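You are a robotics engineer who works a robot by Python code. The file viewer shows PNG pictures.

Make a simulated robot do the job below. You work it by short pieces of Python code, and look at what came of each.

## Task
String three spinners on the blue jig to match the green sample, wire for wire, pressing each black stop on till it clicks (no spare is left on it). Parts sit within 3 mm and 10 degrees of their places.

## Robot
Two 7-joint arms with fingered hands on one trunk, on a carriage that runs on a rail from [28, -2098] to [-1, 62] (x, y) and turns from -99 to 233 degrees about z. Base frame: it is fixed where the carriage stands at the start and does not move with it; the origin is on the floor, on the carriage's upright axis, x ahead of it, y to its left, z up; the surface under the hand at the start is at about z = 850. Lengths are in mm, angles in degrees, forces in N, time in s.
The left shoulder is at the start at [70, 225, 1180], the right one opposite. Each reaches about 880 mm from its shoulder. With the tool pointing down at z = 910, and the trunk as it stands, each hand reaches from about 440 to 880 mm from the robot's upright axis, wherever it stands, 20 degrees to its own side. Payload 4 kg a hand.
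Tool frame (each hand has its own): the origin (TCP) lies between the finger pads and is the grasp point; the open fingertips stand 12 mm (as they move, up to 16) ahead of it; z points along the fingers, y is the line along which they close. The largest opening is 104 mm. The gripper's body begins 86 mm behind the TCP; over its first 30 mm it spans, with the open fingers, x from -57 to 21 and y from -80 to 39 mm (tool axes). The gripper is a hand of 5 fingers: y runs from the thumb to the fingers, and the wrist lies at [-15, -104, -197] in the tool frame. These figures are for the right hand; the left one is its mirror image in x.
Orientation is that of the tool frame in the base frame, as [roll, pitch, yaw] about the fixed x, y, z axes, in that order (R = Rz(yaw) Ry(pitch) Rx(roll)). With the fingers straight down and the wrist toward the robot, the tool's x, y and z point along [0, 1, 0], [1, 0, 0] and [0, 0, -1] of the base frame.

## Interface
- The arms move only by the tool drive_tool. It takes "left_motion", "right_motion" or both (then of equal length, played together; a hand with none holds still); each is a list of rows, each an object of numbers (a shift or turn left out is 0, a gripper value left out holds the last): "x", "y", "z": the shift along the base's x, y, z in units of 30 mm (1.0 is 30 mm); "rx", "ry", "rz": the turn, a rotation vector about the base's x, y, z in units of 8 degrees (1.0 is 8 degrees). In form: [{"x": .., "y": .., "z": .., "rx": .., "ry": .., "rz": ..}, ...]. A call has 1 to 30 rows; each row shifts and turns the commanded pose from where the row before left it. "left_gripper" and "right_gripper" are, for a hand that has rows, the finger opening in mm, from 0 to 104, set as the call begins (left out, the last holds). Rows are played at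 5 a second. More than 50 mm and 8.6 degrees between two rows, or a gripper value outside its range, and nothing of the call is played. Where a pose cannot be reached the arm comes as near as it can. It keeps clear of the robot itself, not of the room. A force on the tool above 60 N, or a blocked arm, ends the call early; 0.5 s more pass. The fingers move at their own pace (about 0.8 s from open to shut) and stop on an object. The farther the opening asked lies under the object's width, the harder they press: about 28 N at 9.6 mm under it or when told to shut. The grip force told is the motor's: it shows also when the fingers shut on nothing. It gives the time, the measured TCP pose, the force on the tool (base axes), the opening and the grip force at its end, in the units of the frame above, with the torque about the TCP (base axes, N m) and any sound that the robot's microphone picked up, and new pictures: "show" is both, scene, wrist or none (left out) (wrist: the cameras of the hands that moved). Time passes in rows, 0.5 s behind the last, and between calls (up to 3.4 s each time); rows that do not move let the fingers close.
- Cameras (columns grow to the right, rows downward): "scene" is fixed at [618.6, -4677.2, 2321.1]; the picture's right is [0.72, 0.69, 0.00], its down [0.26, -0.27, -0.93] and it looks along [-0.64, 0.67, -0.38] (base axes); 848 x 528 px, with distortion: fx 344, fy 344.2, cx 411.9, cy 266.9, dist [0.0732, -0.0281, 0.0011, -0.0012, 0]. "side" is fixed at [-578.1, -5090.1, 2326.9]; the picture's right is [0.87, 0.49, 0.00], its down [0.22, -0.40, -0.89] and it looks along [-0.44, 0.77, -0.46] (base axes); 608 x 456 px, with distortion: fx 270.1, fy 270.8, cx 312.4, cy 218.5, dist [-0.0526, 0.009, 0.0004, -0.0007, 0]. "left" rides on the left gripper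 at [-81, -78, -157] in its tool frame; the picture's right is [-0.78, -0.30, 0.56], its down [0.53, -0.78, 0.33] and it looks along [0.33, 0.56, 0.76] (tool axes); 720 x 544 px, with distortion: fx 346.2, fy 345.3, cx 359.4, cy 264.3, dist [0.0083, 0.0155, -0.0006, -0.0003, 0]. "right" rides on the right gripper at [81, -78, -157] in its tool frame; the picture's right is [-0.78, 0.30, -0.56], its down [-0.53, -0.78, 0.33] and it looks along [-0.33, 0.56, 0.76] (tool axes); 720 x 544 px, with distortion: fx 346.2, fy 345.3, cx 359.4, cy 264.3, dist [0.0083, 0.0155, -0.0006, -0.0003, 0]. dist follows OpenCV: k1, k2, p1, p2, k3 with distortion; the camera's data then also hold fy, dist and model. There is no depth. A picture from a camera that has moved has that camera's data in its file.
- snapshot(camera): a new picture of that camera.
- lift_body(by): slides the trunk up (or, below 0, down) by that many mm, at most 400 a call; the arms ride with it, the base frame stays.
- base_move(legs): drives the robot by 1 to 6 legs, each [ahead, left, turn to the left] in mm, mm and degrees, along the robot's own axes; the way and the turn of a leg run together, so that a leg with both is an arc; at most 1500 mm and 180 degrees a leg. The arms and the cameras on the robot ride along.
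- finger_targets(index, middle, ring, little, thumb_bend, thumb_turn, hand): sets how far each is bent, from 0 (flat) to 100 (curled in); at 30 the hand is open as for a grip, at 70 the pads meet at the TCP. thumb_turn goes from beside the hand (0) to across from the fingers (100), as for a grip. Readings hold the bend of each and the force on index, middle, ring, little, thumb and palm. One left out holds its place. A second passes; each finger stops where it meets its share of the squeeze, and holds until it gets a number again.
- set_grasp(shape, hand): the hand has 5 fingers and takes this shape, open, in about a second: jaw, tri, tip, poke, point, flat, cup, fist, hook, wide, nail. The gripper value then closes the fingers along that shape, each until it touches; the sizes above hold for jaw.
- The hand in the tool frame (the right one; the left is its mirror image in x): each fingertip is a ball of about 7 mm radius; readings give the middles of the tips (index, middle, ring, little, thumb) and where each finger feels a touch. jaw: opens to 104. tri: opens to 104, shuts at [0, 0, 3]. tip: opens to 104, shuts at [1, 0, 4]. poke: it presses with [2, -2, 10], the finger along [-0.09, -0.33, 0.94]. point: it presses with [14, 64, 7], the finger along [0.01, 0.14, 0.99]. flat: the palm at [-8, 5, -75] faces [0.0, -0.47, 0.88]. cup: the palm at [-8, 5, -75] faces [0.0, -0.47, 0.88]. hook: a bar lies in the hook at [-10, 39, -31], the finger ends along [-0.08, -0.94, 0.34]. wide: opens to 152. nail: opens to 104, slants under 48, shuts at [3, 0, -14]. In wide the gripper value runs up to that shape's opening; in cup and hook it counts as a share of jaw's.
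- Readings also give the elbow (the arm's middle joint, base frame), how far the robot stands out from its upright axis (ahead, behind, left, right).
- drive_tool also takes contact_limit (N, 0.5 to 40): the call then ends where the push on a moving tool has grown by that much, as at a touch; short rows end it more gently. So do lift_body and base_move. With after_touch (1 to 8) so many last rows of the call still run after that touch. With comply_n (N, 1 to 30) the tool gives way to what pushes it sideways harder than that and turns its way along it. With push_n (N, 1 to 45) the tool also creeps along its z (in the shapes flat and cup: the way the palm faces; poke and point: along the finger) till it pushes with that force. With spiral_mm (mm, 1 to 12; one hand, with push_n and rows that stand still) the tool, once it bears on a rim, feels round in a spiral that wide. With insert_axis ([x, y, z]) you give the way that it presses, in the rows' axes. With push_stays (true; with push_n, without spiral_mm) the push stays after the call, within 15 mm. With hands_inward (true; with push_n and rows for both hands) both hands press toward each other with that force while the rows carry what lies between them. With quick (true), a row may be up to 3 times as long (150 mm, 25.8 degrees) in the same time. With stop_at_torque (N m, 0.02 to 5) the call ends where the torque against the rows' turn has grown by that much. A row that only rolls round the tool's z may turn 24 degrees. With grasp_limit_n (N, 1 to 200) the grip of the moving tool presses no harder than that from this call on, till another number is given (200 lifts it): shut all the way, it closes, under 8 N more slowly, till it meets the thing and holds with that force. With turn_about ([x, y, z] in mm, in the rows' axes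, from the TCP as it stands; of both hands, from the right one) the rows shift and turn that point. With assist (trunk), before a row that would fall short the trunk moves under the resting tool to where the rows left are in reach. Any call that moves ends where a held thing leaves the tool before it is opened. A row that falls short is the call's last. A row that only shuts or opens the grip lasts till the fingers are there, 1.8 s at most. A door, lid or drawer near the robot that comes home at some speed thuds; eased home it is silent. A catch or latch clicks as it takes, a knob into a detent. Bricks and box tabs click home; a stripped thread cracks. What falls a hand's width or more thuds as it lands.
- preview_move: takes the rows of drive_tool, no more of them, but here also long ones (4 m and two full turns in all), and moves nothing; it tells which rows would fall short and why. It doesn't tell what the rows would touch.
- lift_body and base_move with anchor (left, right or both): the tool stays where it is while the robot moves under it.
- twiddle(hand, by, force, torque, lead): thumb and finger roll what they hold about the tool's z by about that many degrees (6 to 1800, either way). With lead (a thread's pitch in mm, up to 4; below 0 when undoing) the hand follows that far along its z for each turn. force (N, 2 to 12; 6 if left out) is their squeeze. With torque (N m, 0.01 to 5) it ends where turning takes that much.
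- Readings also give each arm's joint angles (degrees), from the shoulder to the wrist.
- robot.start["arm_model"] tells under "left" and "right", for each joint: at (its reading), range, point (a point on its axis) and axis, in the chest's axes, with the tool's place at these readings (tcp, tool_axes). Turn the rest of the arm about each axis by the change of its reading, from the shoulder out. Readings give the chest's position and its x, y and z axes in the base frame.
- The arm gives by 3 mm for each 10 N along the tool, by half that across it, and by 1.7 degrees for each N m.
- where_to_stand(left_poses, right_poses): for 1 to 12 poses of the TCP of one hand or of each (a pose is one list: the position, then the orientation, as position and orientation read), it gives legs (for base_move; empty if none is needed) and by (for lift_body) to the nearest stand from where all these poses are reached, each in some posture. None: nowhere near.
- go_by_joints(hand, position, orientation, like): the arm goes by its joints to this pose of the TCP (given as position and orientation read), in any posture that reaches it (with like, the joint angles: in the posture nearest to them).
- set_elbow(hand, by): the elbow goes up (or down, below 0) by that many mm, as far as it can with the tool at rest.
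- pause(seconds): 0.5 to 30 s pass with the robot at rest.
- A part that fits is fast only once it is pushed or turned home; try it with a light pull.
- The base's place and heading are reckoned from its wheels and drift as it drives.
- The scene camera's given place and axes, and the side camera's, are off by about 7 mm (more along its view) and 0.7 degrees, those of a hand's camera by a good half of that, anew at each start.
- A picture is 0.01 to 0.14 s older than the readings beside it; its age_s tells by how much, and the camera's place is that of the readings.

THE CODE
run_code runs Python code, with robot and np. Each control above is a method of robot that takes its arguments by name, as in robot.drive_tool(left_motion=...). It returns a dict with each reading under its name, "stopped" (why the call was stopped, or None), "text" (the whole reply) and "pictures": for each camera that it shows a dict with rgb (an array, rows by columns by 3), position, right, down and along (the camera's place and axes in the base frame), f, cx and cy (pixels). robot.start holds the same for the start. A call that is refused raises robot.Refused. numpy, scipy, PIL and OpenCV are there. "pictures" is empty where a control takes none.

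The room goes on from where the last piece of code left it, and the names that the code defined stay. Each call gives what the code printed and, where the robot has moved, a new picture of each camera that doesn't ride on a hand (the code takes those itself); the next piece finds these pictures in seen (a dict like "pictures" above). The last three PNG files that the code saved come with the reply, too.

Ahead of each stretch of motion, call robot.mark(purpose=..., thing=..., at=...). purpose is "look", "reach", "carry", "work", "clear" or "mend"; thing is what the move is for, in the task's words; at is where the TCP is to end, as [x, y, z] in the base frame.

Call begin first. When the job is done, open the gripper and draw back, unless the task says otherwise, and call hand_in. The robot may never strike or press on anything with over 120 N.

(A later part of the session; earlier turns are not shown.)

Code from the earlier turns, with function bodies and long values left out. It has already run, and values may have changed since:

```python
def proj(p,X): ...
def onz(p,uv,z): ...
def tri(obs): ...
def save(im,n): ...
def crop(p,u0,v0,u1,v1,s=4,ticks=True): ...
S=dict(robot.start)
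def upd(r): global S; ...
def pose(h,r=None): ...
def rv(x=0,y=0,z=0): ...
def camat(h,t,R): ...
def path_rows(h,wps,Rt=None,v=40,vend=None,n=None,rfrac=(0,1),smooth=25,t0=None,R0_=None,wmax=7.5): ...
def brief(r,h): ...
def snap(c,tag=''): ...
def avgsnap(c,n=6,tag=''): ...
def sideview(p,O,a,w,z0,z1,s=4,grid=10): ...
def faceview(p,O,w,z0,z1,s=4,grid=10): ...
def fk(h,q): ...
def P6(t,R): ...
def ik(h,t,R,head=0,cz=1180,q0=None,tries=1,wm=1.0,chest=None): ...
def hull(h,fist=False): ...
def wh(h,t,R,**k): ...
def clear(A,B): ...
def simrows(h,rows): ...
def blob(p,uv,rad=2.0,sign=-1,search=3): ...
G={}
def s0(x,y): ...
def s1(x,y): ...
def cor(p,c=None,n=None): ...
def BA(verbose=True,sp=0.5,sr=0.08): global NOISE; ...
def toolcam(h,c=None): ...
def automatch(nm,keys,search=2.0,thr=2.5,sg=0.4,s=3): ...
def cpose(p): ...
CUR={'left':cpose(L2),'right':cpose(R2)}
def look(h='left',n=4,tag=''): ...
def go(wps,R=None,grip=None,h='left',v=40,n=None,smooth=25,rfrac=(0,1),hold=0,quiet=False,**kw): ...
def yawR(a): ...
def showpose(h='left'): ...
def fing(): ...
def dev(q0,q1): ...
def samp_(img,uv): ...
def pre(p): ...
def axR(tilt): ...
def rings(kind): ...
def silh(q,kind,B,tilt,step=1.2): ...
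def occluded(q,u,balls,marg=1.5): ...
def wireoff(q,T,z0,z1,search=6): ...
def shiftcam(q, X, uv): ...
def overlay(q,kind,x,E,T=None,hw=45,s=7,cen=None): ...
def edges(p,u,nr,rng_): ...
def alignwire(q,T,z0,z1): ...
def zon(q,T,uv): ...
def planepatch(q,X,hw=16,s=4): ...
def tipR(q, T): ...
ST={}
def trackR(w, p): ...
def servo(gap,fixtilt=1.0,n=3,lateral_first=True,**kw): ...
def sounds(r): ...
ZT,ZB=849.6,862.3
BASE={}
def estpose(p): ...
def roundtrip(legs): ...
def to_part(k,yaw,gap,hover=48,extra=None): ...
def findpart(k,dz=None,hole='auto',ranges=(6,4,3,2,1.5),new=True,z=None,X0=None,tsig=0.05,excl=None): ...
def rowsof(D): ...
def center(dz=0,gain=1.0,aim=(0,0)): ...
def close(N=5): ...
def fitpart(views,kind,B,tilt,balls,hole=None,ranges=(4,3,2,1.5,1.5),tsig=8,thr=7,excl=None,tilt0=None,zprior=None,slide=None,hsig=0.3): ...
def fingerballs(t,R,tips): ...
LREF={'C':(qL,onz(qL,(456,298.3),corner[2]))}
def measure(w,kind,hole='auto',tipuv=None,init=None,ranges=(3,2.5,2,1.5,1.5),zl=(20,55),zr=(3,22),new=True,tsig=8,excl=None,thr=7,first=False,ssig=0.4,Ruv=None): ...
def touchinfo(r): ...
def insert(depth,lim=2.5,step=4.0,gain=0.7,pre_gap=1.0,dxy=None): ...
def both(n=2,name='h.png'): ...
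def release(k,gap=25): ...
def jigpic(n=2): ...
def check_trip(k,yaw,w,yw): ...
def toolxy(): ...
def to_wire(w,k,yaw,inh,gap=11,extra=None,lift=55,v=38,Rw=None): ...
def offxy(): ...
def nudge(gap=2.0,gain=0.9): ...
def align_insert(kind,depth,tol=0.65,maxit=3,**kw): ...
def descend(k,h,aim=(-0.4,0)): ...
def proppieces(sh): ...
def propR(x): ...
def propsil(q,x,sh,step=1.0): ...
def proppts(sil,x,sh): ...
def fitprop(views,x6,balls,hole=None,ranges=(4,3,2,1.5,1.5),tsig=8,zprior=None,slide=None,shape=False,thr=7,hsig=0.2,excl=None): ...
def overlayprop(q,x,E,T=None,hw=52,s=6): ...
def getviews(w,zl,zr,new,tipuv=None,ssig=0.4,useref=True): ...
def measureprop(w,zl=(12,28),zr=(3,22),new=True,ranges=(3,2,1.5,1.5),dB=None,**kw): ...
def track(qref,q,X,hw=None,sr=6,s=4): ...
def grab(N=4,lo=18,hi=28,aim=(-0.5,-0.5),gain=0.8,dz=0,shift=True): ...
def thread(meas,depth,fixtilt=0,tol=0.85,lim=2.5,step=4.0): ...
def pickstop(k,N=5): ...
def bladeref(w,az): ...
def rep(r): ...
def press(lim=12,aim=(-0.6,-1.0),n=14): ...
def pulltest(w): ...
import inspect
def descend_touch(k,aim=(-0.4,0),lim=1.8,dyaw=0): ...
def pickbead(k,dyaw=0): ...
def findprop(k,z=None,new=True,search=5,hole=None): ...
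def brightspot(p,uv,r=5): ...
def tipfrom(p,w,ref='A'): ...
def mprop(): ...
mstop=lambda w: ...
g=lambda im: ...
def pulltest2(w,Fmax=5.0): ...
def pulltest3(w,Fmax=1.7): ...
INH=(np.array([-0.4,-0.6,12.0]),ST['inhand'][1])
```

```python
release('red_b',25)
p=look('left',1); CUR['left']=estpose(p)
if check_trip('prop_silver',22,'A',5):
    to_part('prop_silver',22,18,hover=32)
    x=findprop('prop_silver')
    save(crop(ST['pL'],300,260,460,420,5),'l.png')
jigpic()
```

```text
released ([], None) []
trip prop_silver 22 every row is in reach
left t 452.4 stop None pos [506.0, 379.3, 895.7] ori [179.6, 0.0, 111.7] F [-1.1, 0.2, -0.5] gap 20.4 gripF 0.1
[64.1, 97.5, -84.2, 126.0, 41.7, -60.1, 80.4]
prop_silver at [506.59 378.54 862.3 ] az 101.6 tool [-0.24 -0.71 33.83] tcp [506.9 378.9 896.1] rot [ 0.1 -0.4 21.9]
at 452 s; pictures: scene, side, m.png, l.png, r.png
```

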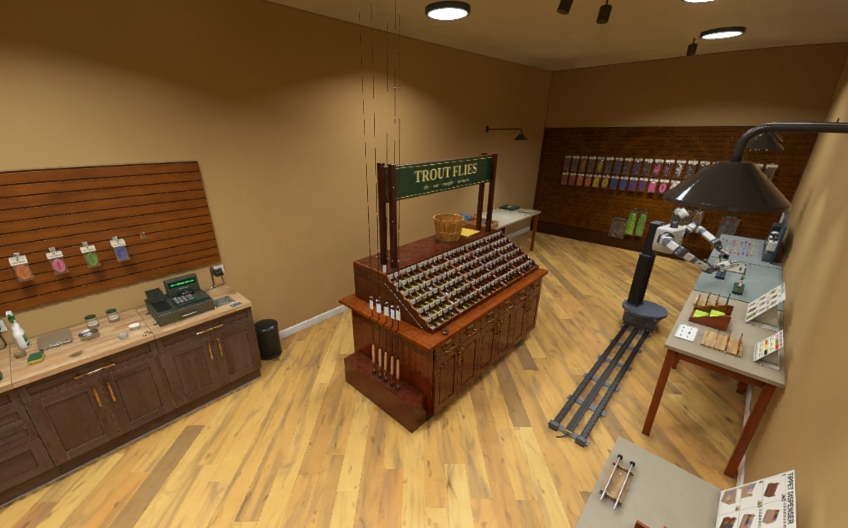

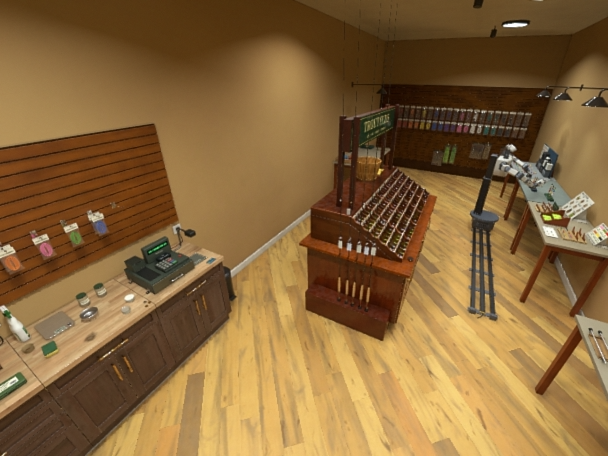

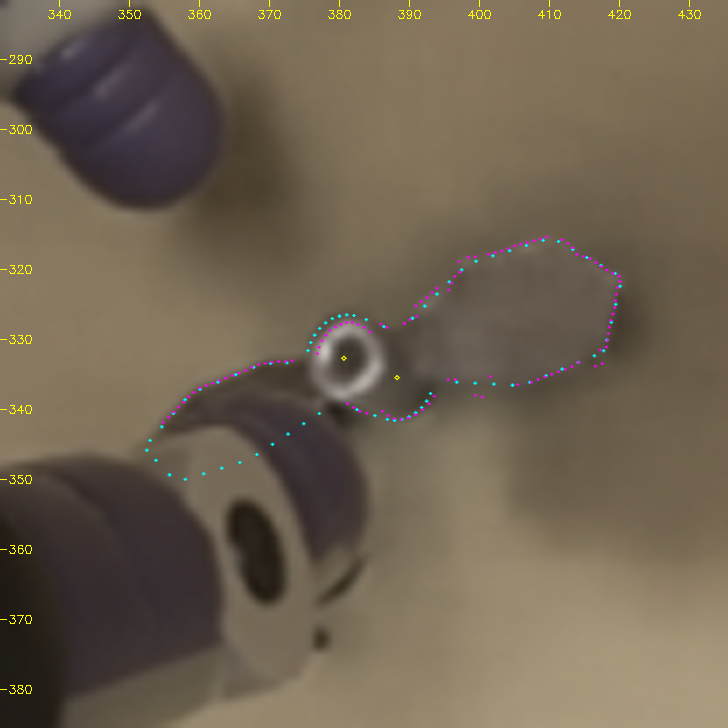

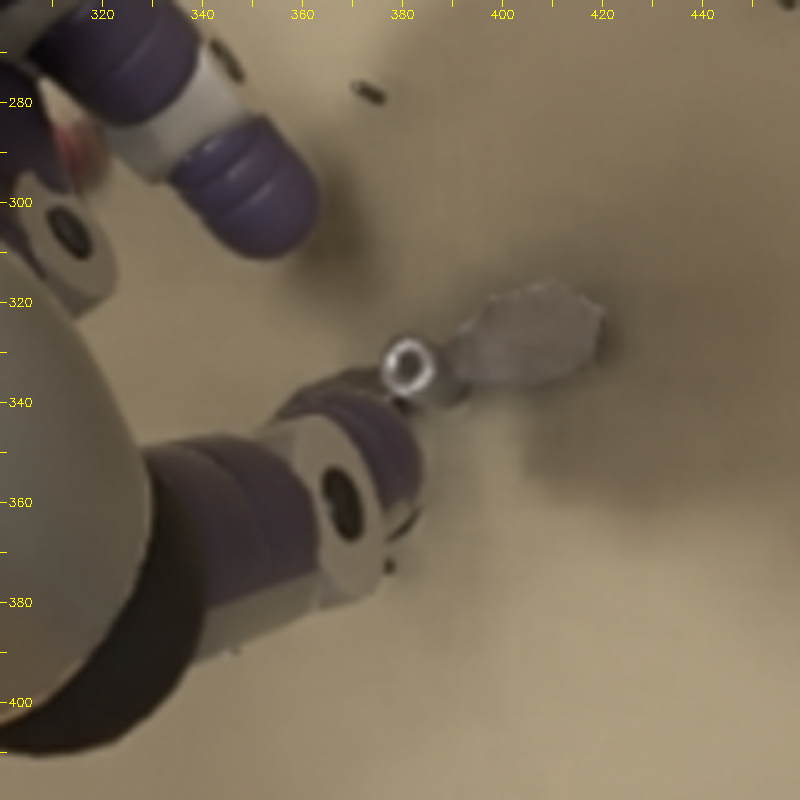

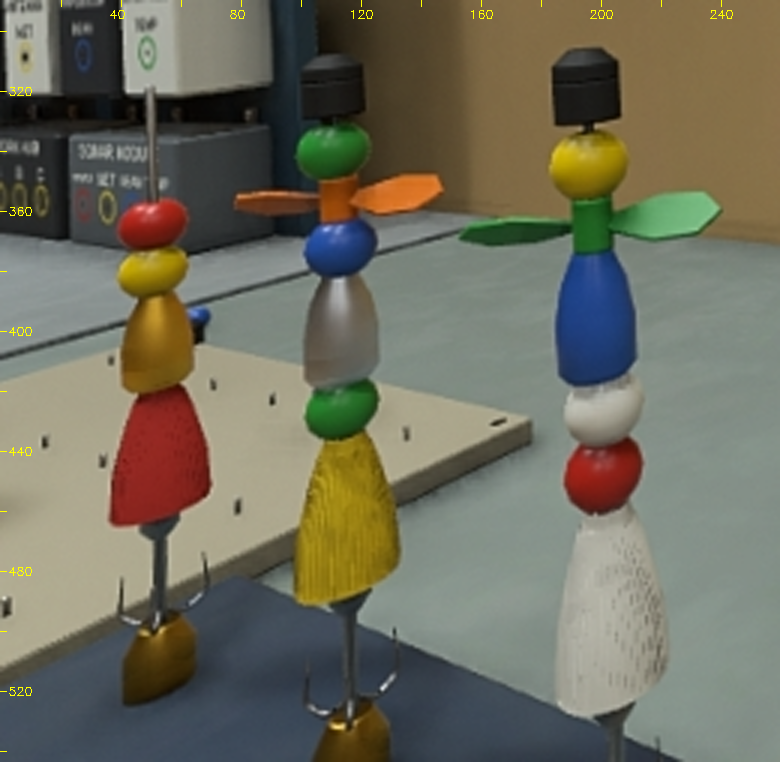

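```python
q=ST['fq']; t,R=CUR['left']; pin=onz(q,(377.5,373),ZB); print(pin.round(1),R.inv().apply(pin-ST['fx'][:3]).round(1))
r=descend_touch('prop_silver',aim=(-0.5,-1.0))
ST['pL']=look(tag='find silver'); p=ST['pL']; t,R=estpose(p); t[2]=ZB+12.2; q=cor(p); q['position']=t+R.apply(toolcam('left')['position'])
h0=proj(q,BASE['prop_silver']+[0,0,9.6])[0]; print(h0)
x=findprop('prop_silver',z=ZB+12.2,new=False,search=3); print(toolxy())
```

```text
[484.9 386.4 862.3] [ 15.4 -17.2  -0.1]
([], "stopped in row 7 (left hand): the force on the tool changed by as much as was asked; the commanded pose now lies on the row's line, as far along as the tool got") [507.6, 378.0, 875.3] None
tips [-0.7, 12.8, 2.9] [-0.1, -14.2, 2.0] fF [0.1, 0.0, 0.1, 0.1, 0.0, 0.1] gap 21.7 gripF 2.3 F [0.2, -0.9, -0.4]
[359.62307091 325.52804128]
prop_silver at [506.43 378.59 862.3 ] az 102.3 tool [ 0.06 -0.85 12.2 ] tcp [507.2 378.8 874.5] rot [ 0.1 -0.4 21.8]
[ 0.05807641 -0.84797735 12.1961413 ]
at 454 s; pictures: scene, side, m.png
```

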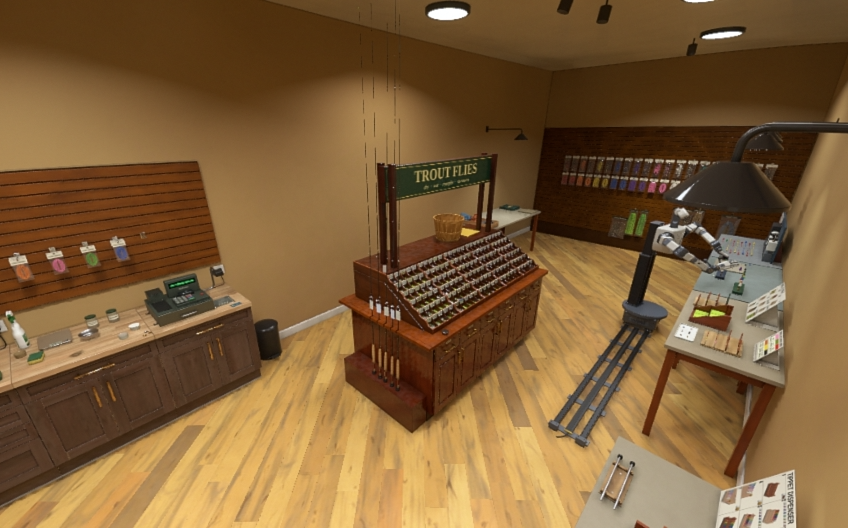

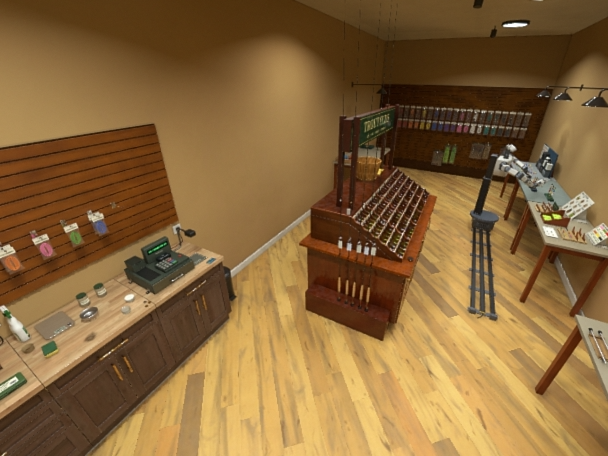

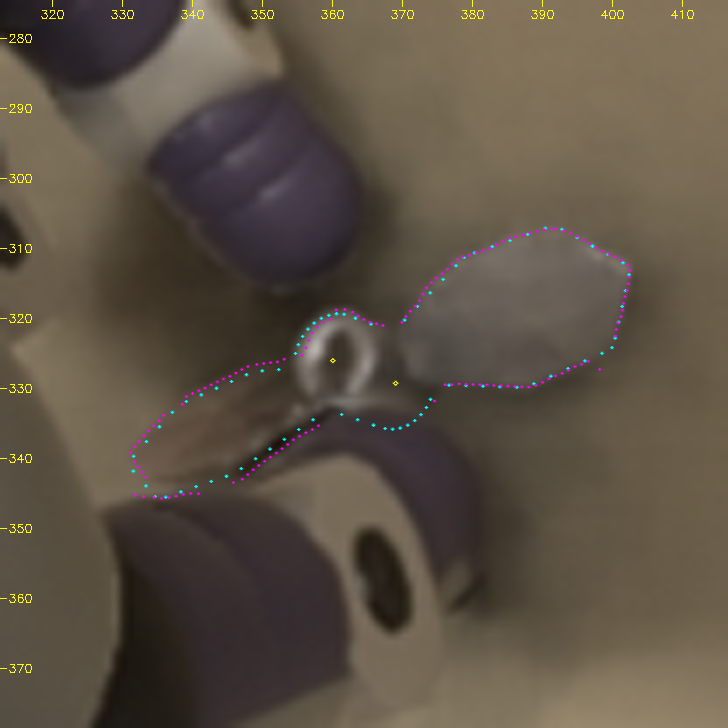

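```python
ok=grab(4,lo=13,hi=22,aim=(-0.5,-1.0),dz=-0.8)
p=ST['pheld']; save(g(np.hstack([crop(ST['pL'],325,290,415,360,7),crop(p,325,290,415,360,7)])),'g.png')
```

```text
tips [-0.7, 7.4, 4.4] [0.1, -8.6, 3.4] fF [7.2, 0.0, 0.1, 0.0, 6.6, 0.0] gap 0.1 gripF 4.2 F [-1.3, 0.1, 1.9]
touch [[0.0, 5.1, 6.0], None, None, None, [-1.5, -5.2, 5.1]] t 456.6
span 16.0 mid -0.6 ok True
at 457 s; pictures: scene, side, g.png
```

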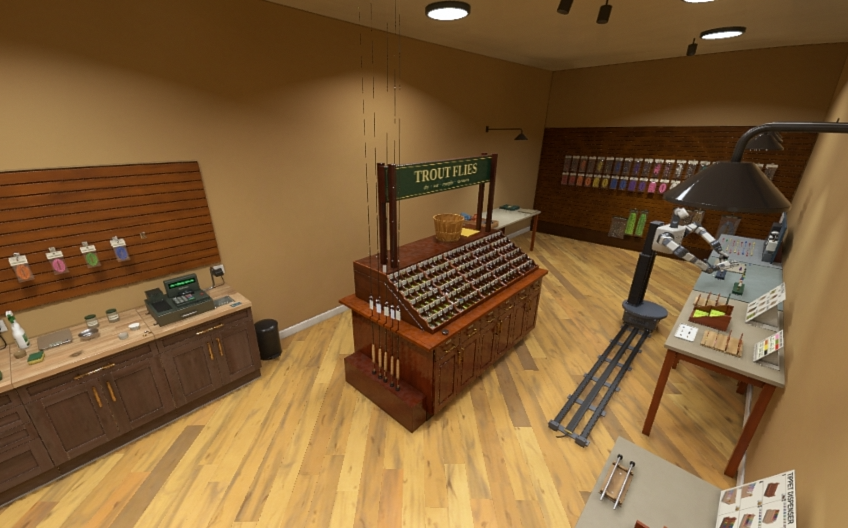

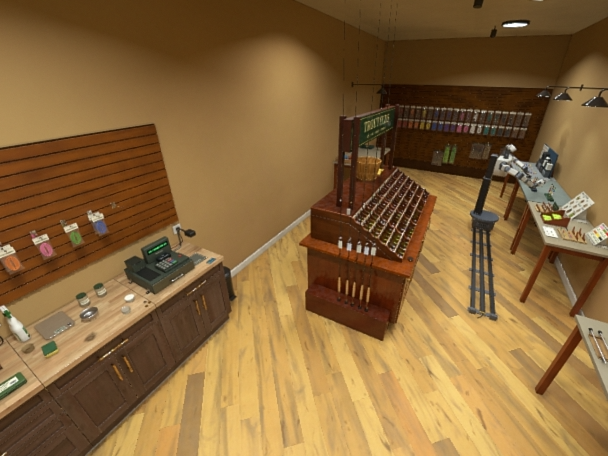

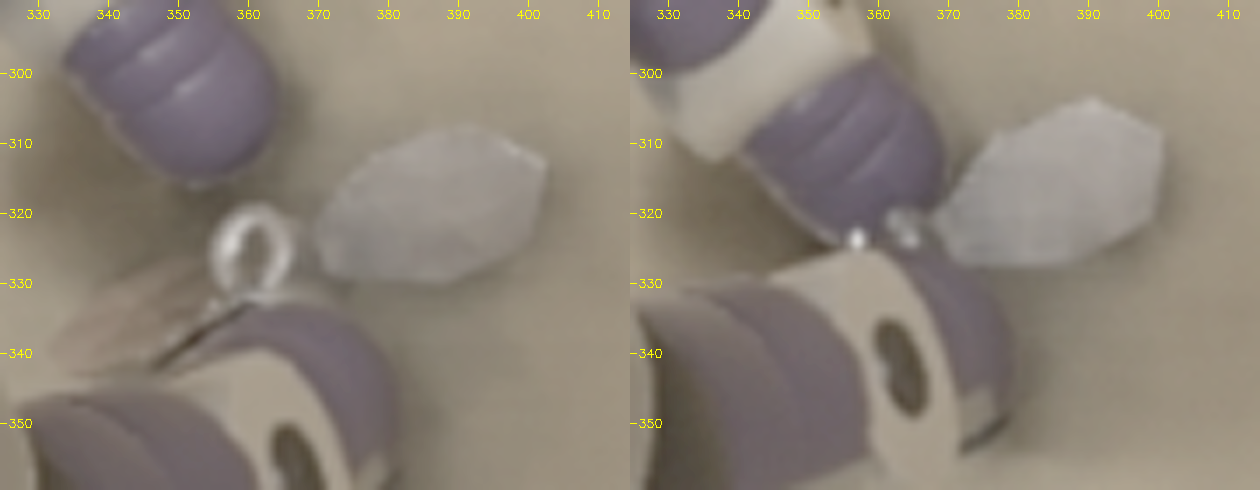

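```python
a_=np.radians(82); ST['bladedir']=np.array([np.sin(a_),np.cos(a_),0.0])
ok=to_wire('A','prop_silver',11,[-0.4,-0.2,11.8],gap=15,v=36)
ST['pL']=look(tag='mA'); ST['pR']=look('right',tag='mA')
print(proj(cor(ST['pL']),G['tipA']))
save(g(np.hstack([crop(ST['pL'],330,290,420,360,9),crop(ST['pR'],15,265,85,335,9)])),'h.png'); save(ST['pL']['rgb'],'l.png')
```

```text
left t 459.8 stop None pos [539.1, 90.1, 1061.7] ori [-179.8, -0.2, 101.3] F [-0.1, 0.0, 0.1] gap 0.1 gripF 3.8
{'left_touch': [[-1.2, 2.8, 3.5], None, None, None, [0.6, -3.6, 3.3]]}
[91.7, 49.0, -76.8, 123.0, 61.2, -104.3, 89.4]
tips [-0.1, 8.0, 3.9] [0.1, -8.6, 3.4] fF [5.1, 0.0, 0.1, 0.1, 5.0, 0.0] gap 0.1 gripF 3.8 F [-0.1, 0.0, 0.1]
[[383.82303092 332.52796155]]
at 460 s; pictures: scene, side, h.png, l.png
```

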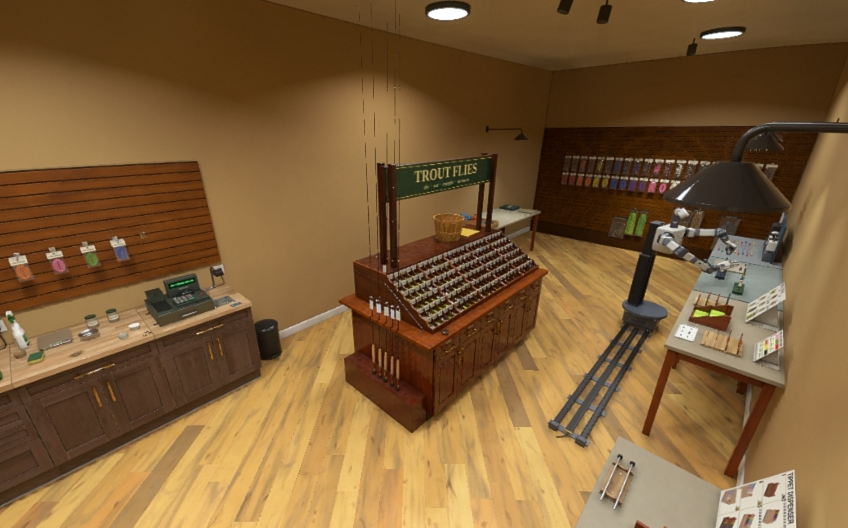

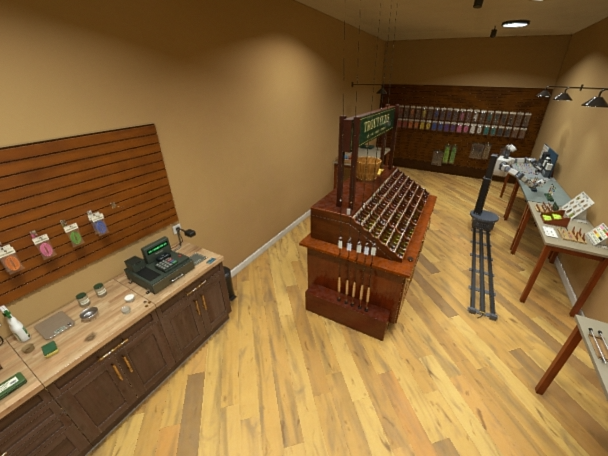

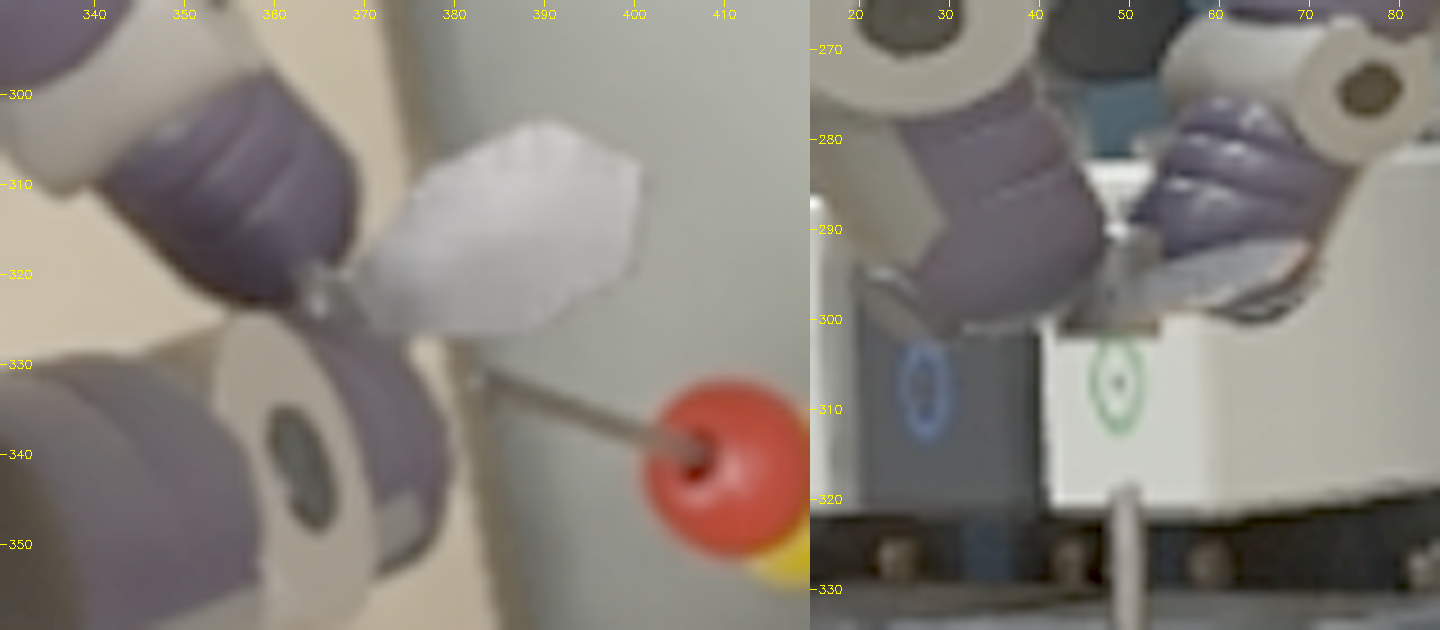

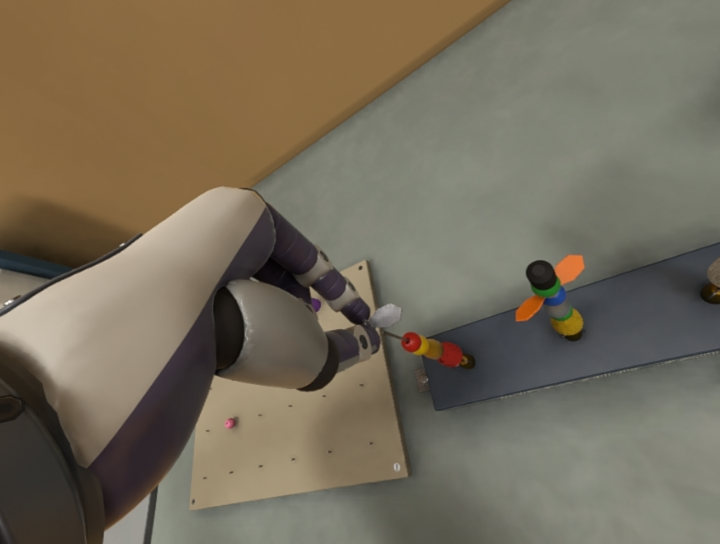

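```python
x=measureprop('A',zl=(4,26),zr=(3,10),new=False,tipuv=(383.0,331.7),ssig=0.3,ranges=(2,1.5,1.2))
print(proj(ST['qR'],x[:3]),proj(ST['qR'],G['tipA']))
```

```text
Rshift [ 0.65 -0.57] 0.8 L 0.0 0.13 camshift [-0.4 -0.3 -0.3]
off [ 0.61  2.1  13.  ] tilt,az [ 8.6 -0.8 94.5] sd [0.23 0.31 0.23 2.65 0.81 0.46] dil,slide [ 0.14 -0.01 -0.07] inhand [ 0.6  0.4 12.5]
[[ 48.67201386 302.06097367]] [[ 49.47696369 317.80288896]]
at 460 s; pictures: m.png
```

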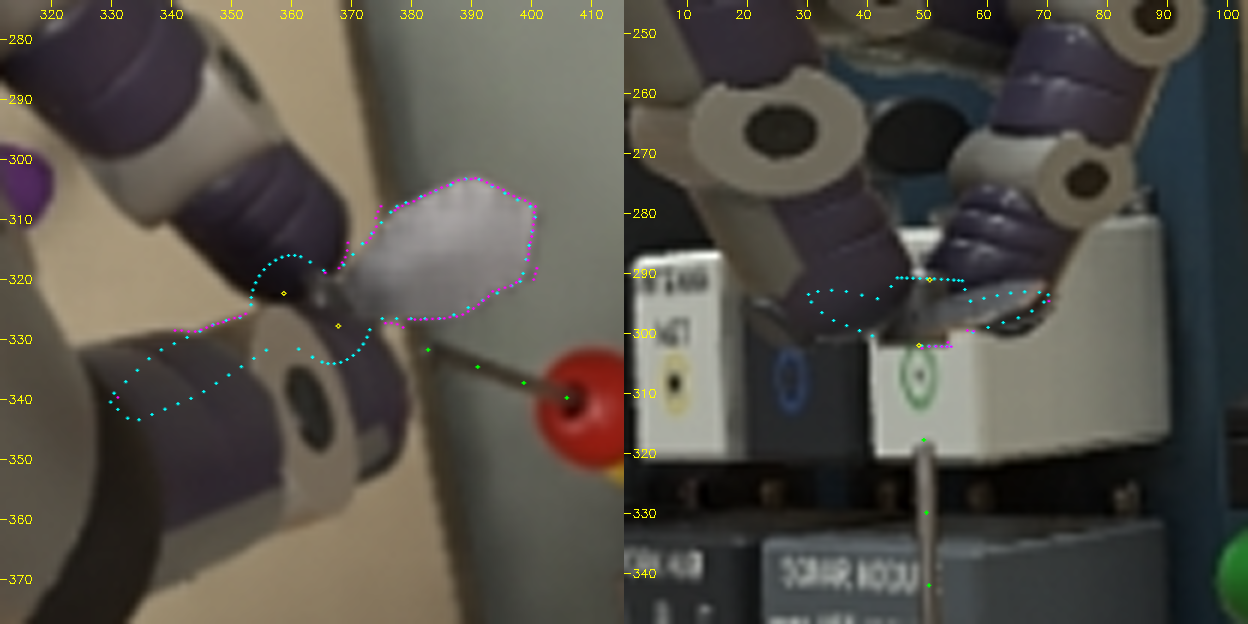

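```python
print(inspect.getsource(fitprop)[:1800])
T=G['tipA']; qL,qR=ST['qL'],ST['qR']; balls=fingerballs(ST['tl'],ST['Rl'],S['left_fingertips'])
for zb in (13.0,13.7):
    x1,sd,E=fitprop([qL],np.r_[T+[0.5,2,zb],0,0,94],balls,None,tsig=0.05,zprior=T[2]+zb,ranges=(2,1.5,1.2))
    print(zb,(x1[:3]-T).round(2),x1[3:7].round(1),sd[:2].round(2),'R px',proj(qR,x1[:3]).round(2))
save(np.hstack([overlayprop(qL,x1,E[0],T),overlayprop(qR,x1,E[0]*0 if isinstance(E[0],np.ndarray) else E[0],T)]),'m.png')
save(g(crop(ST['pR'],32,280,76,326,20)),'h.png')
```

```text
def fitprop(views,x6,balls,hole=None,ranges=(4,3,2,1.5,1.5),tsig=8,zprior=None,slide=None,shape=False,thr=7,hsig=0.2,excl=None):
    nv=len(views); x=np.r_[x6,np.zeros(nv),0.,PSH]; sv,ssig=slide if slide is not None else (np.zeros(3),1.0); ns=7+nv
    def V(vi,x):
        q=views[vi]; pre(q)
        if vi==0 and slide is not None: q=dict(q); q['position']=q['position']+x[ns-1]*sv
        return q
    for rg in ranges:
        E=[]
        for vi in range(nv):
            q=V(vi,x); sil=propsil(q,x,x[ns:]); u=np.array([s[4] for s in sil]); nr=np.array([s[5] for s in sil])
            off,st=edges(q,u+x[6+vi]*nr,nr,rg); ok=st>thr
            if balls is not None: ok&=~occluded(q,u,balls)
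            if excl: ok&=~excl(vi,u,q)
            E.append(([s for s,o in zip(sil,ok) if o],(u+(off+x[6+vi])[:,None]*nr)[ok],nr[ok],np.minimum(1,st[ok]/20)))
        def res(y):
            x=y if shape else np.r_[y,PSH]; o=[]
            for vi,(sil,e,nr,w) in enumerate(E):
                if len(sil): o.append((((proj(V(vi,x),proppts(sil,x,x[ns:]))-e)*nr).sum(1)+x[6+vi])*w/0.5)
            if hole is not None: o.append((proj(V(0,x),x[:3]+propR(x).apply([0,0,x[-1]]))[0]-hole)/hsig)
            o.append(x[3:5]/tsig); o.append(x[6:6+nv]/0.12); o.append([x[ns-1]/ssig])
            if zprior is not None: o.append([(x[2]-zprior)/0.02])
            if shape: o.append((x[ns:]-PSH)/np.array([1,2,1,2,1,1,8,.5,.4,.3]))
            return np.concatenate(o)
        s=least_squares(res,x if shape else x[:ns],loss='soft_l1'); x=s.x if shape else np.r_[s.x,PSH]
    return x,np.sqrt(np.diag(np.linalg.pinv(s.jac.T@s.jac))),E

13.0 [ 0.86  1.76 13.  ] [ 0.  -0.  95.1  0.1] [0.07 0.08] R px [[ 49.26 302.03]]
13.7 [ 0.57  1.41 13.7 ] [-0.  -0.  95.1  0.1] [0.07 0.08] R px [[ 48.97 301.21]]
at 460 s; pictures: m.png, h.png
```

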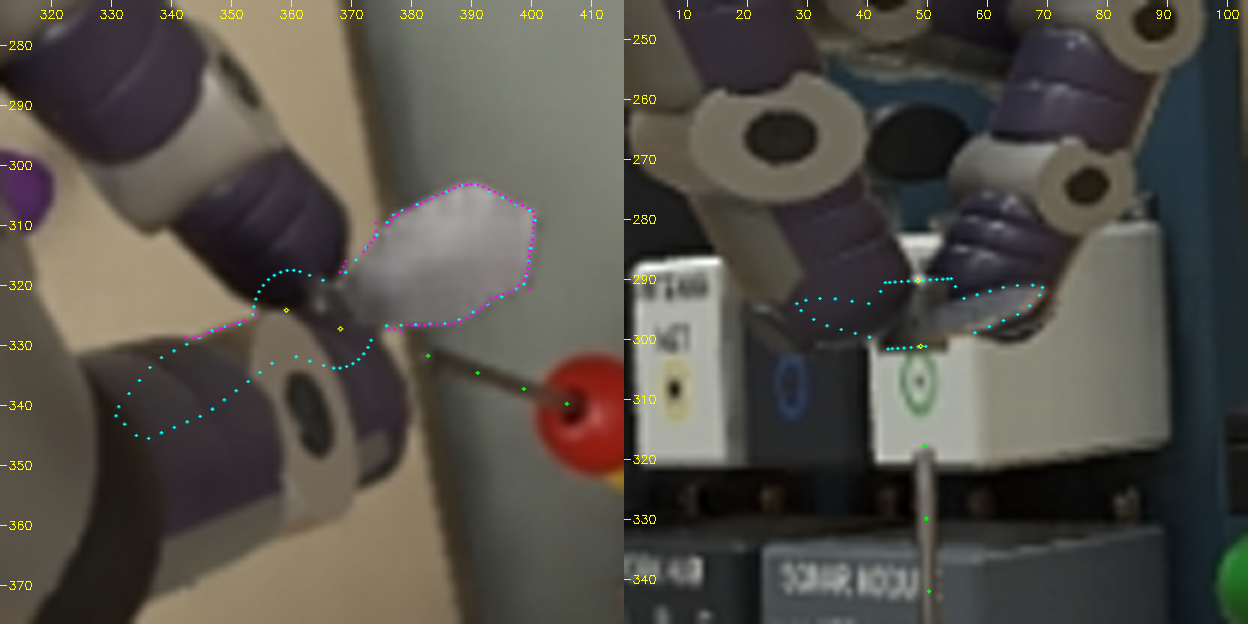

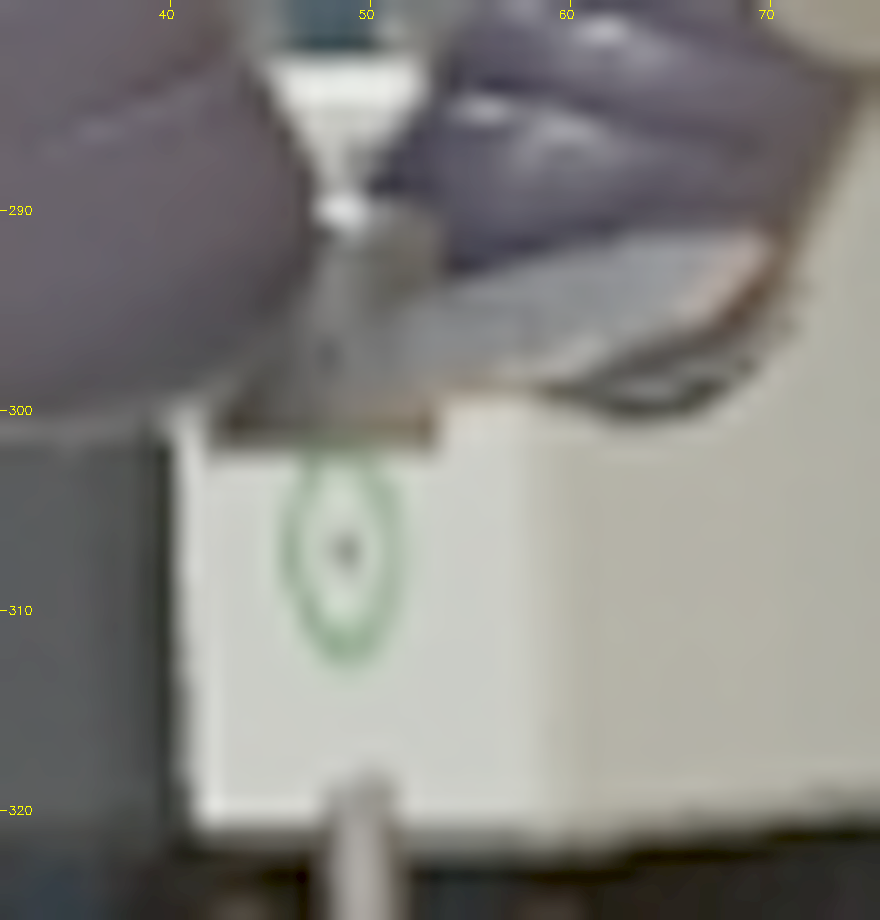

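```python
T=G['tipA']; LREF['A']=(shiftcam(ST['qL'],T,(383.0,331.7)),onz(ST['qL'],(435.5,409),876.6)); print(LREF['A'][1]); ST['x'][:6]=x1[:6]
upd(robot.drive_tool(left_motion=rowsof([[0.17,-0.65,-4.3],[0.17,-0.65,-4],[0,0,-2.2]])))
def mp2(vb=None):
    qL,qR,sl=getviews('A',(15,28),(3,10),vb is None); ST.update(qL=qL,qR=qR)
    Rl=cpose(ST['pL'])[1]; tl=qL['position']-Rl.apply(toolcam('left')['position'])
    zb=(tl[2]-12.4-T[2]) if vb is None else (proj(qR,T)[0][1]-vb)/1.21
    X0=tl+Rl.apply([0.1,0.8,12]); X0[2]=T[2]+zb+0.7
    x1,sd,E=fitprop([qL],np.r_[X0,0,0,95],fingerballs(tl,Rl,S['left_fingertips']),None,tsig=0.05,zprior=X0[2],ranges=(2,1.5,1.2))
    print('zb',round(zb,2),'left fit',(x1[:3]-T).round(2),x1[5].round(1),'-> bore',(x1[:2]-T[:2]+[-0.95,0.05]).round(2),'tip px',proj(qR,T).round(2))
    save(np.hstack([overlayprop(qL,x1,E[0],T)[:624,:624],g(crop(ST['pR'],25,285,77,337,12))]),'m.png'); return x1
x1=mp2()
```

```text
[504.41946354 132.18354888 876.6       ]
Rshift [ 0.79 -0.43] 0.95 L 0.95 0.35 camshift [ 0.1 -0.1  0. ]
zb 3.51 left fit [ 0.79 -0.84  4.21] 95.2 -> bore [-0.16 -0.79] tip px [[ 49.45 317.95]]
at 461 s; pictures: scene, side, m.png
```

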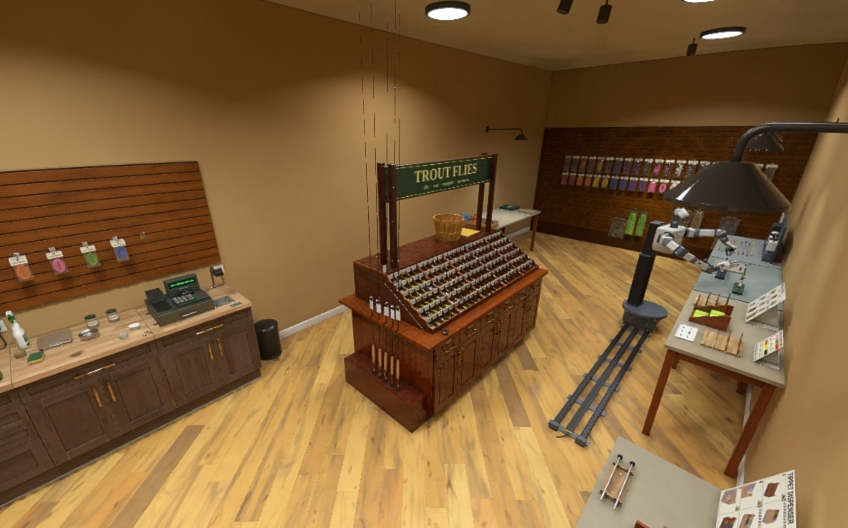

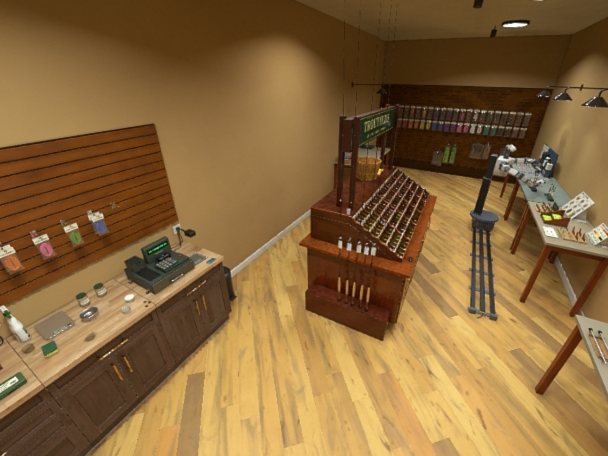

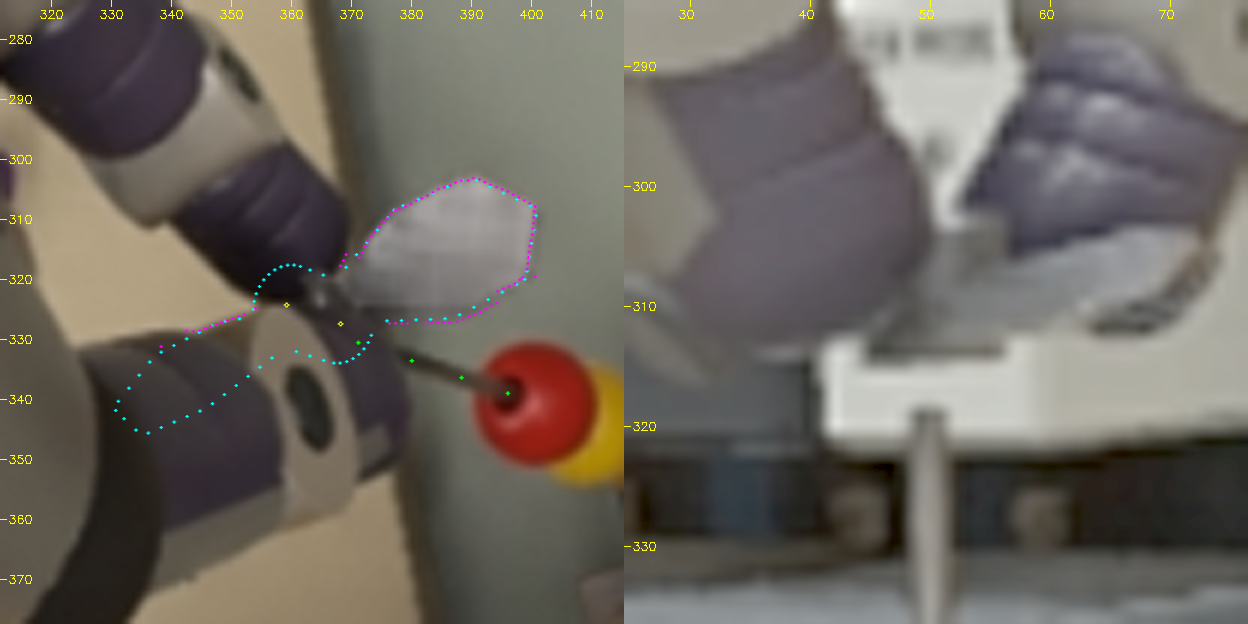

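```python
x1=mp2(314.6); ST['x'][:3]=T+[0.15,-0.45,2.8]
r=insert(11,dxy=(-0.1,0.3),lim=2.0,pre_gap=1.5)
```

```text
Rshift [ 0.79 -0.43] 0.95 L 0.95 0.35 camshift [ 0.1 -0.1  0. ]
zb 2.77 left fit [ 1.08 -0.47  3.47] 95.2 -> bore [ 0.13 -0.42] tip px [[ 49.45 317.95]]
left t 462.4 stop None pos [540.2, 87.0, 1039.0] ori [-179.8, -0.2, 101.2] F [-0.9, 2.1, 1.0] gap 0.1 gripF 4.4
([], None)
tips [-0.1, 8.0, 3.9] [1.0, -9.2, 2.5] fF [4.8, 0.0, 0.1, 0.0, 5.4, 0.0] gap 0.1 gripF 4.4 F [-0.9, 2.1, 1.0]
at 462 s; pictures: scene, side, m.png, h.png
```

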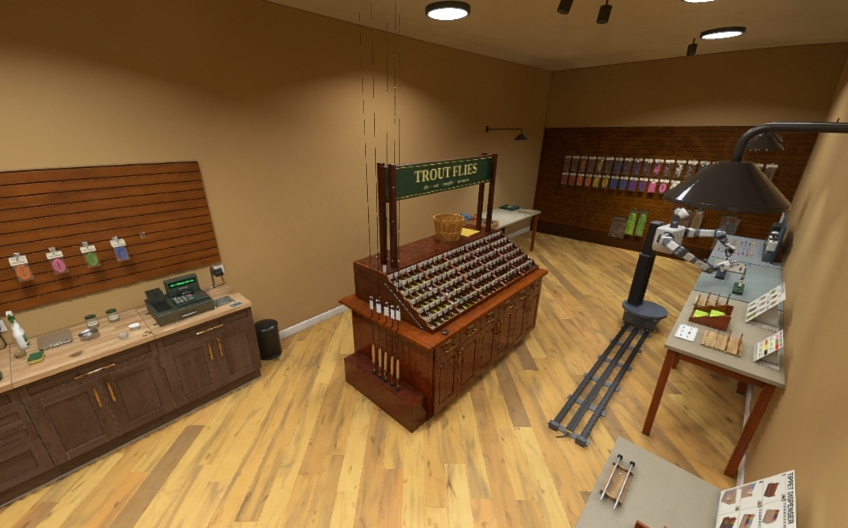

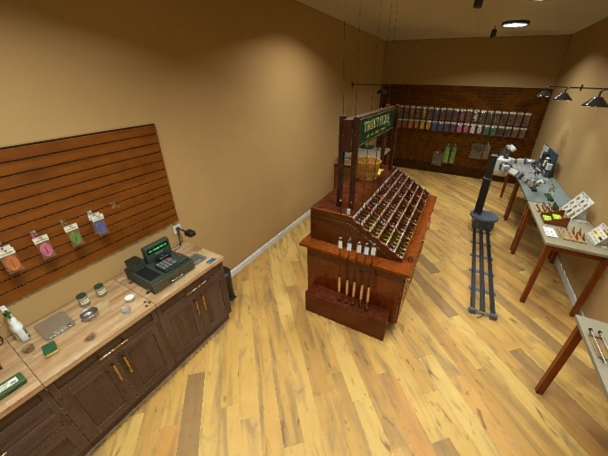

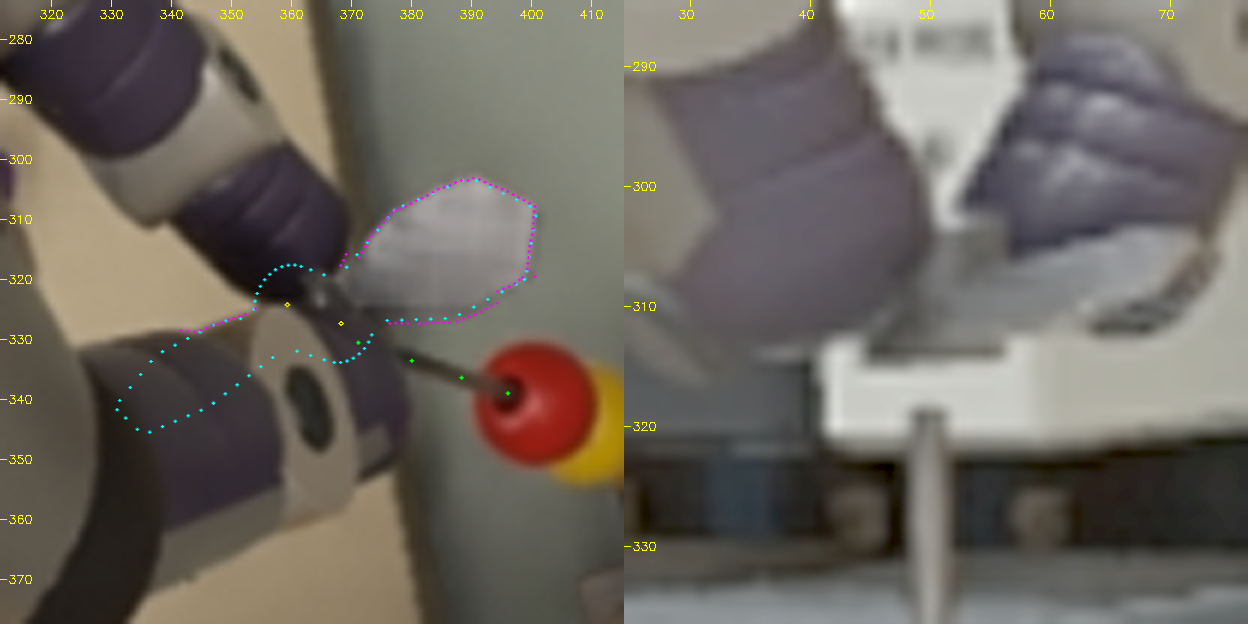

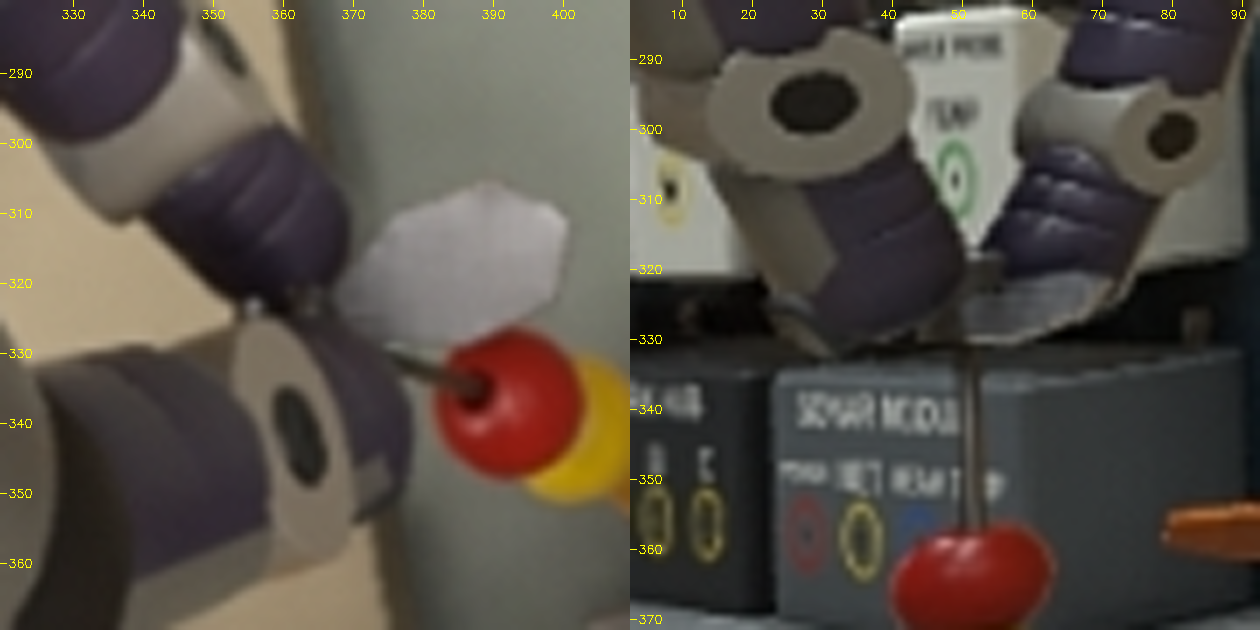

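```python
r=upd(robot.drive_tool(left_motion=rowsof([[-0.2,0.5,-2.5],[-0.1,0.4,-4],[0,0,-4.5],[0,0,-4.5],[0,0,-3.5]]),contact_limit=3)); rep(r); both()
```

```text
heard None | stop None | mean F None F [-0.8, 0.7, 0.1] z 1018.8 t 464.0 []
tips [-0.1, 8.0, 3.9] [1.0, -9.2, 2.5] fF [5.0, 0.0, 0.0, 0.1, 5.1, 0.0] gap 0.1 gripF 3.6 F [-0.8, 0.7, 0.1]
at 464 s; pictures: scene, side, h.png
```

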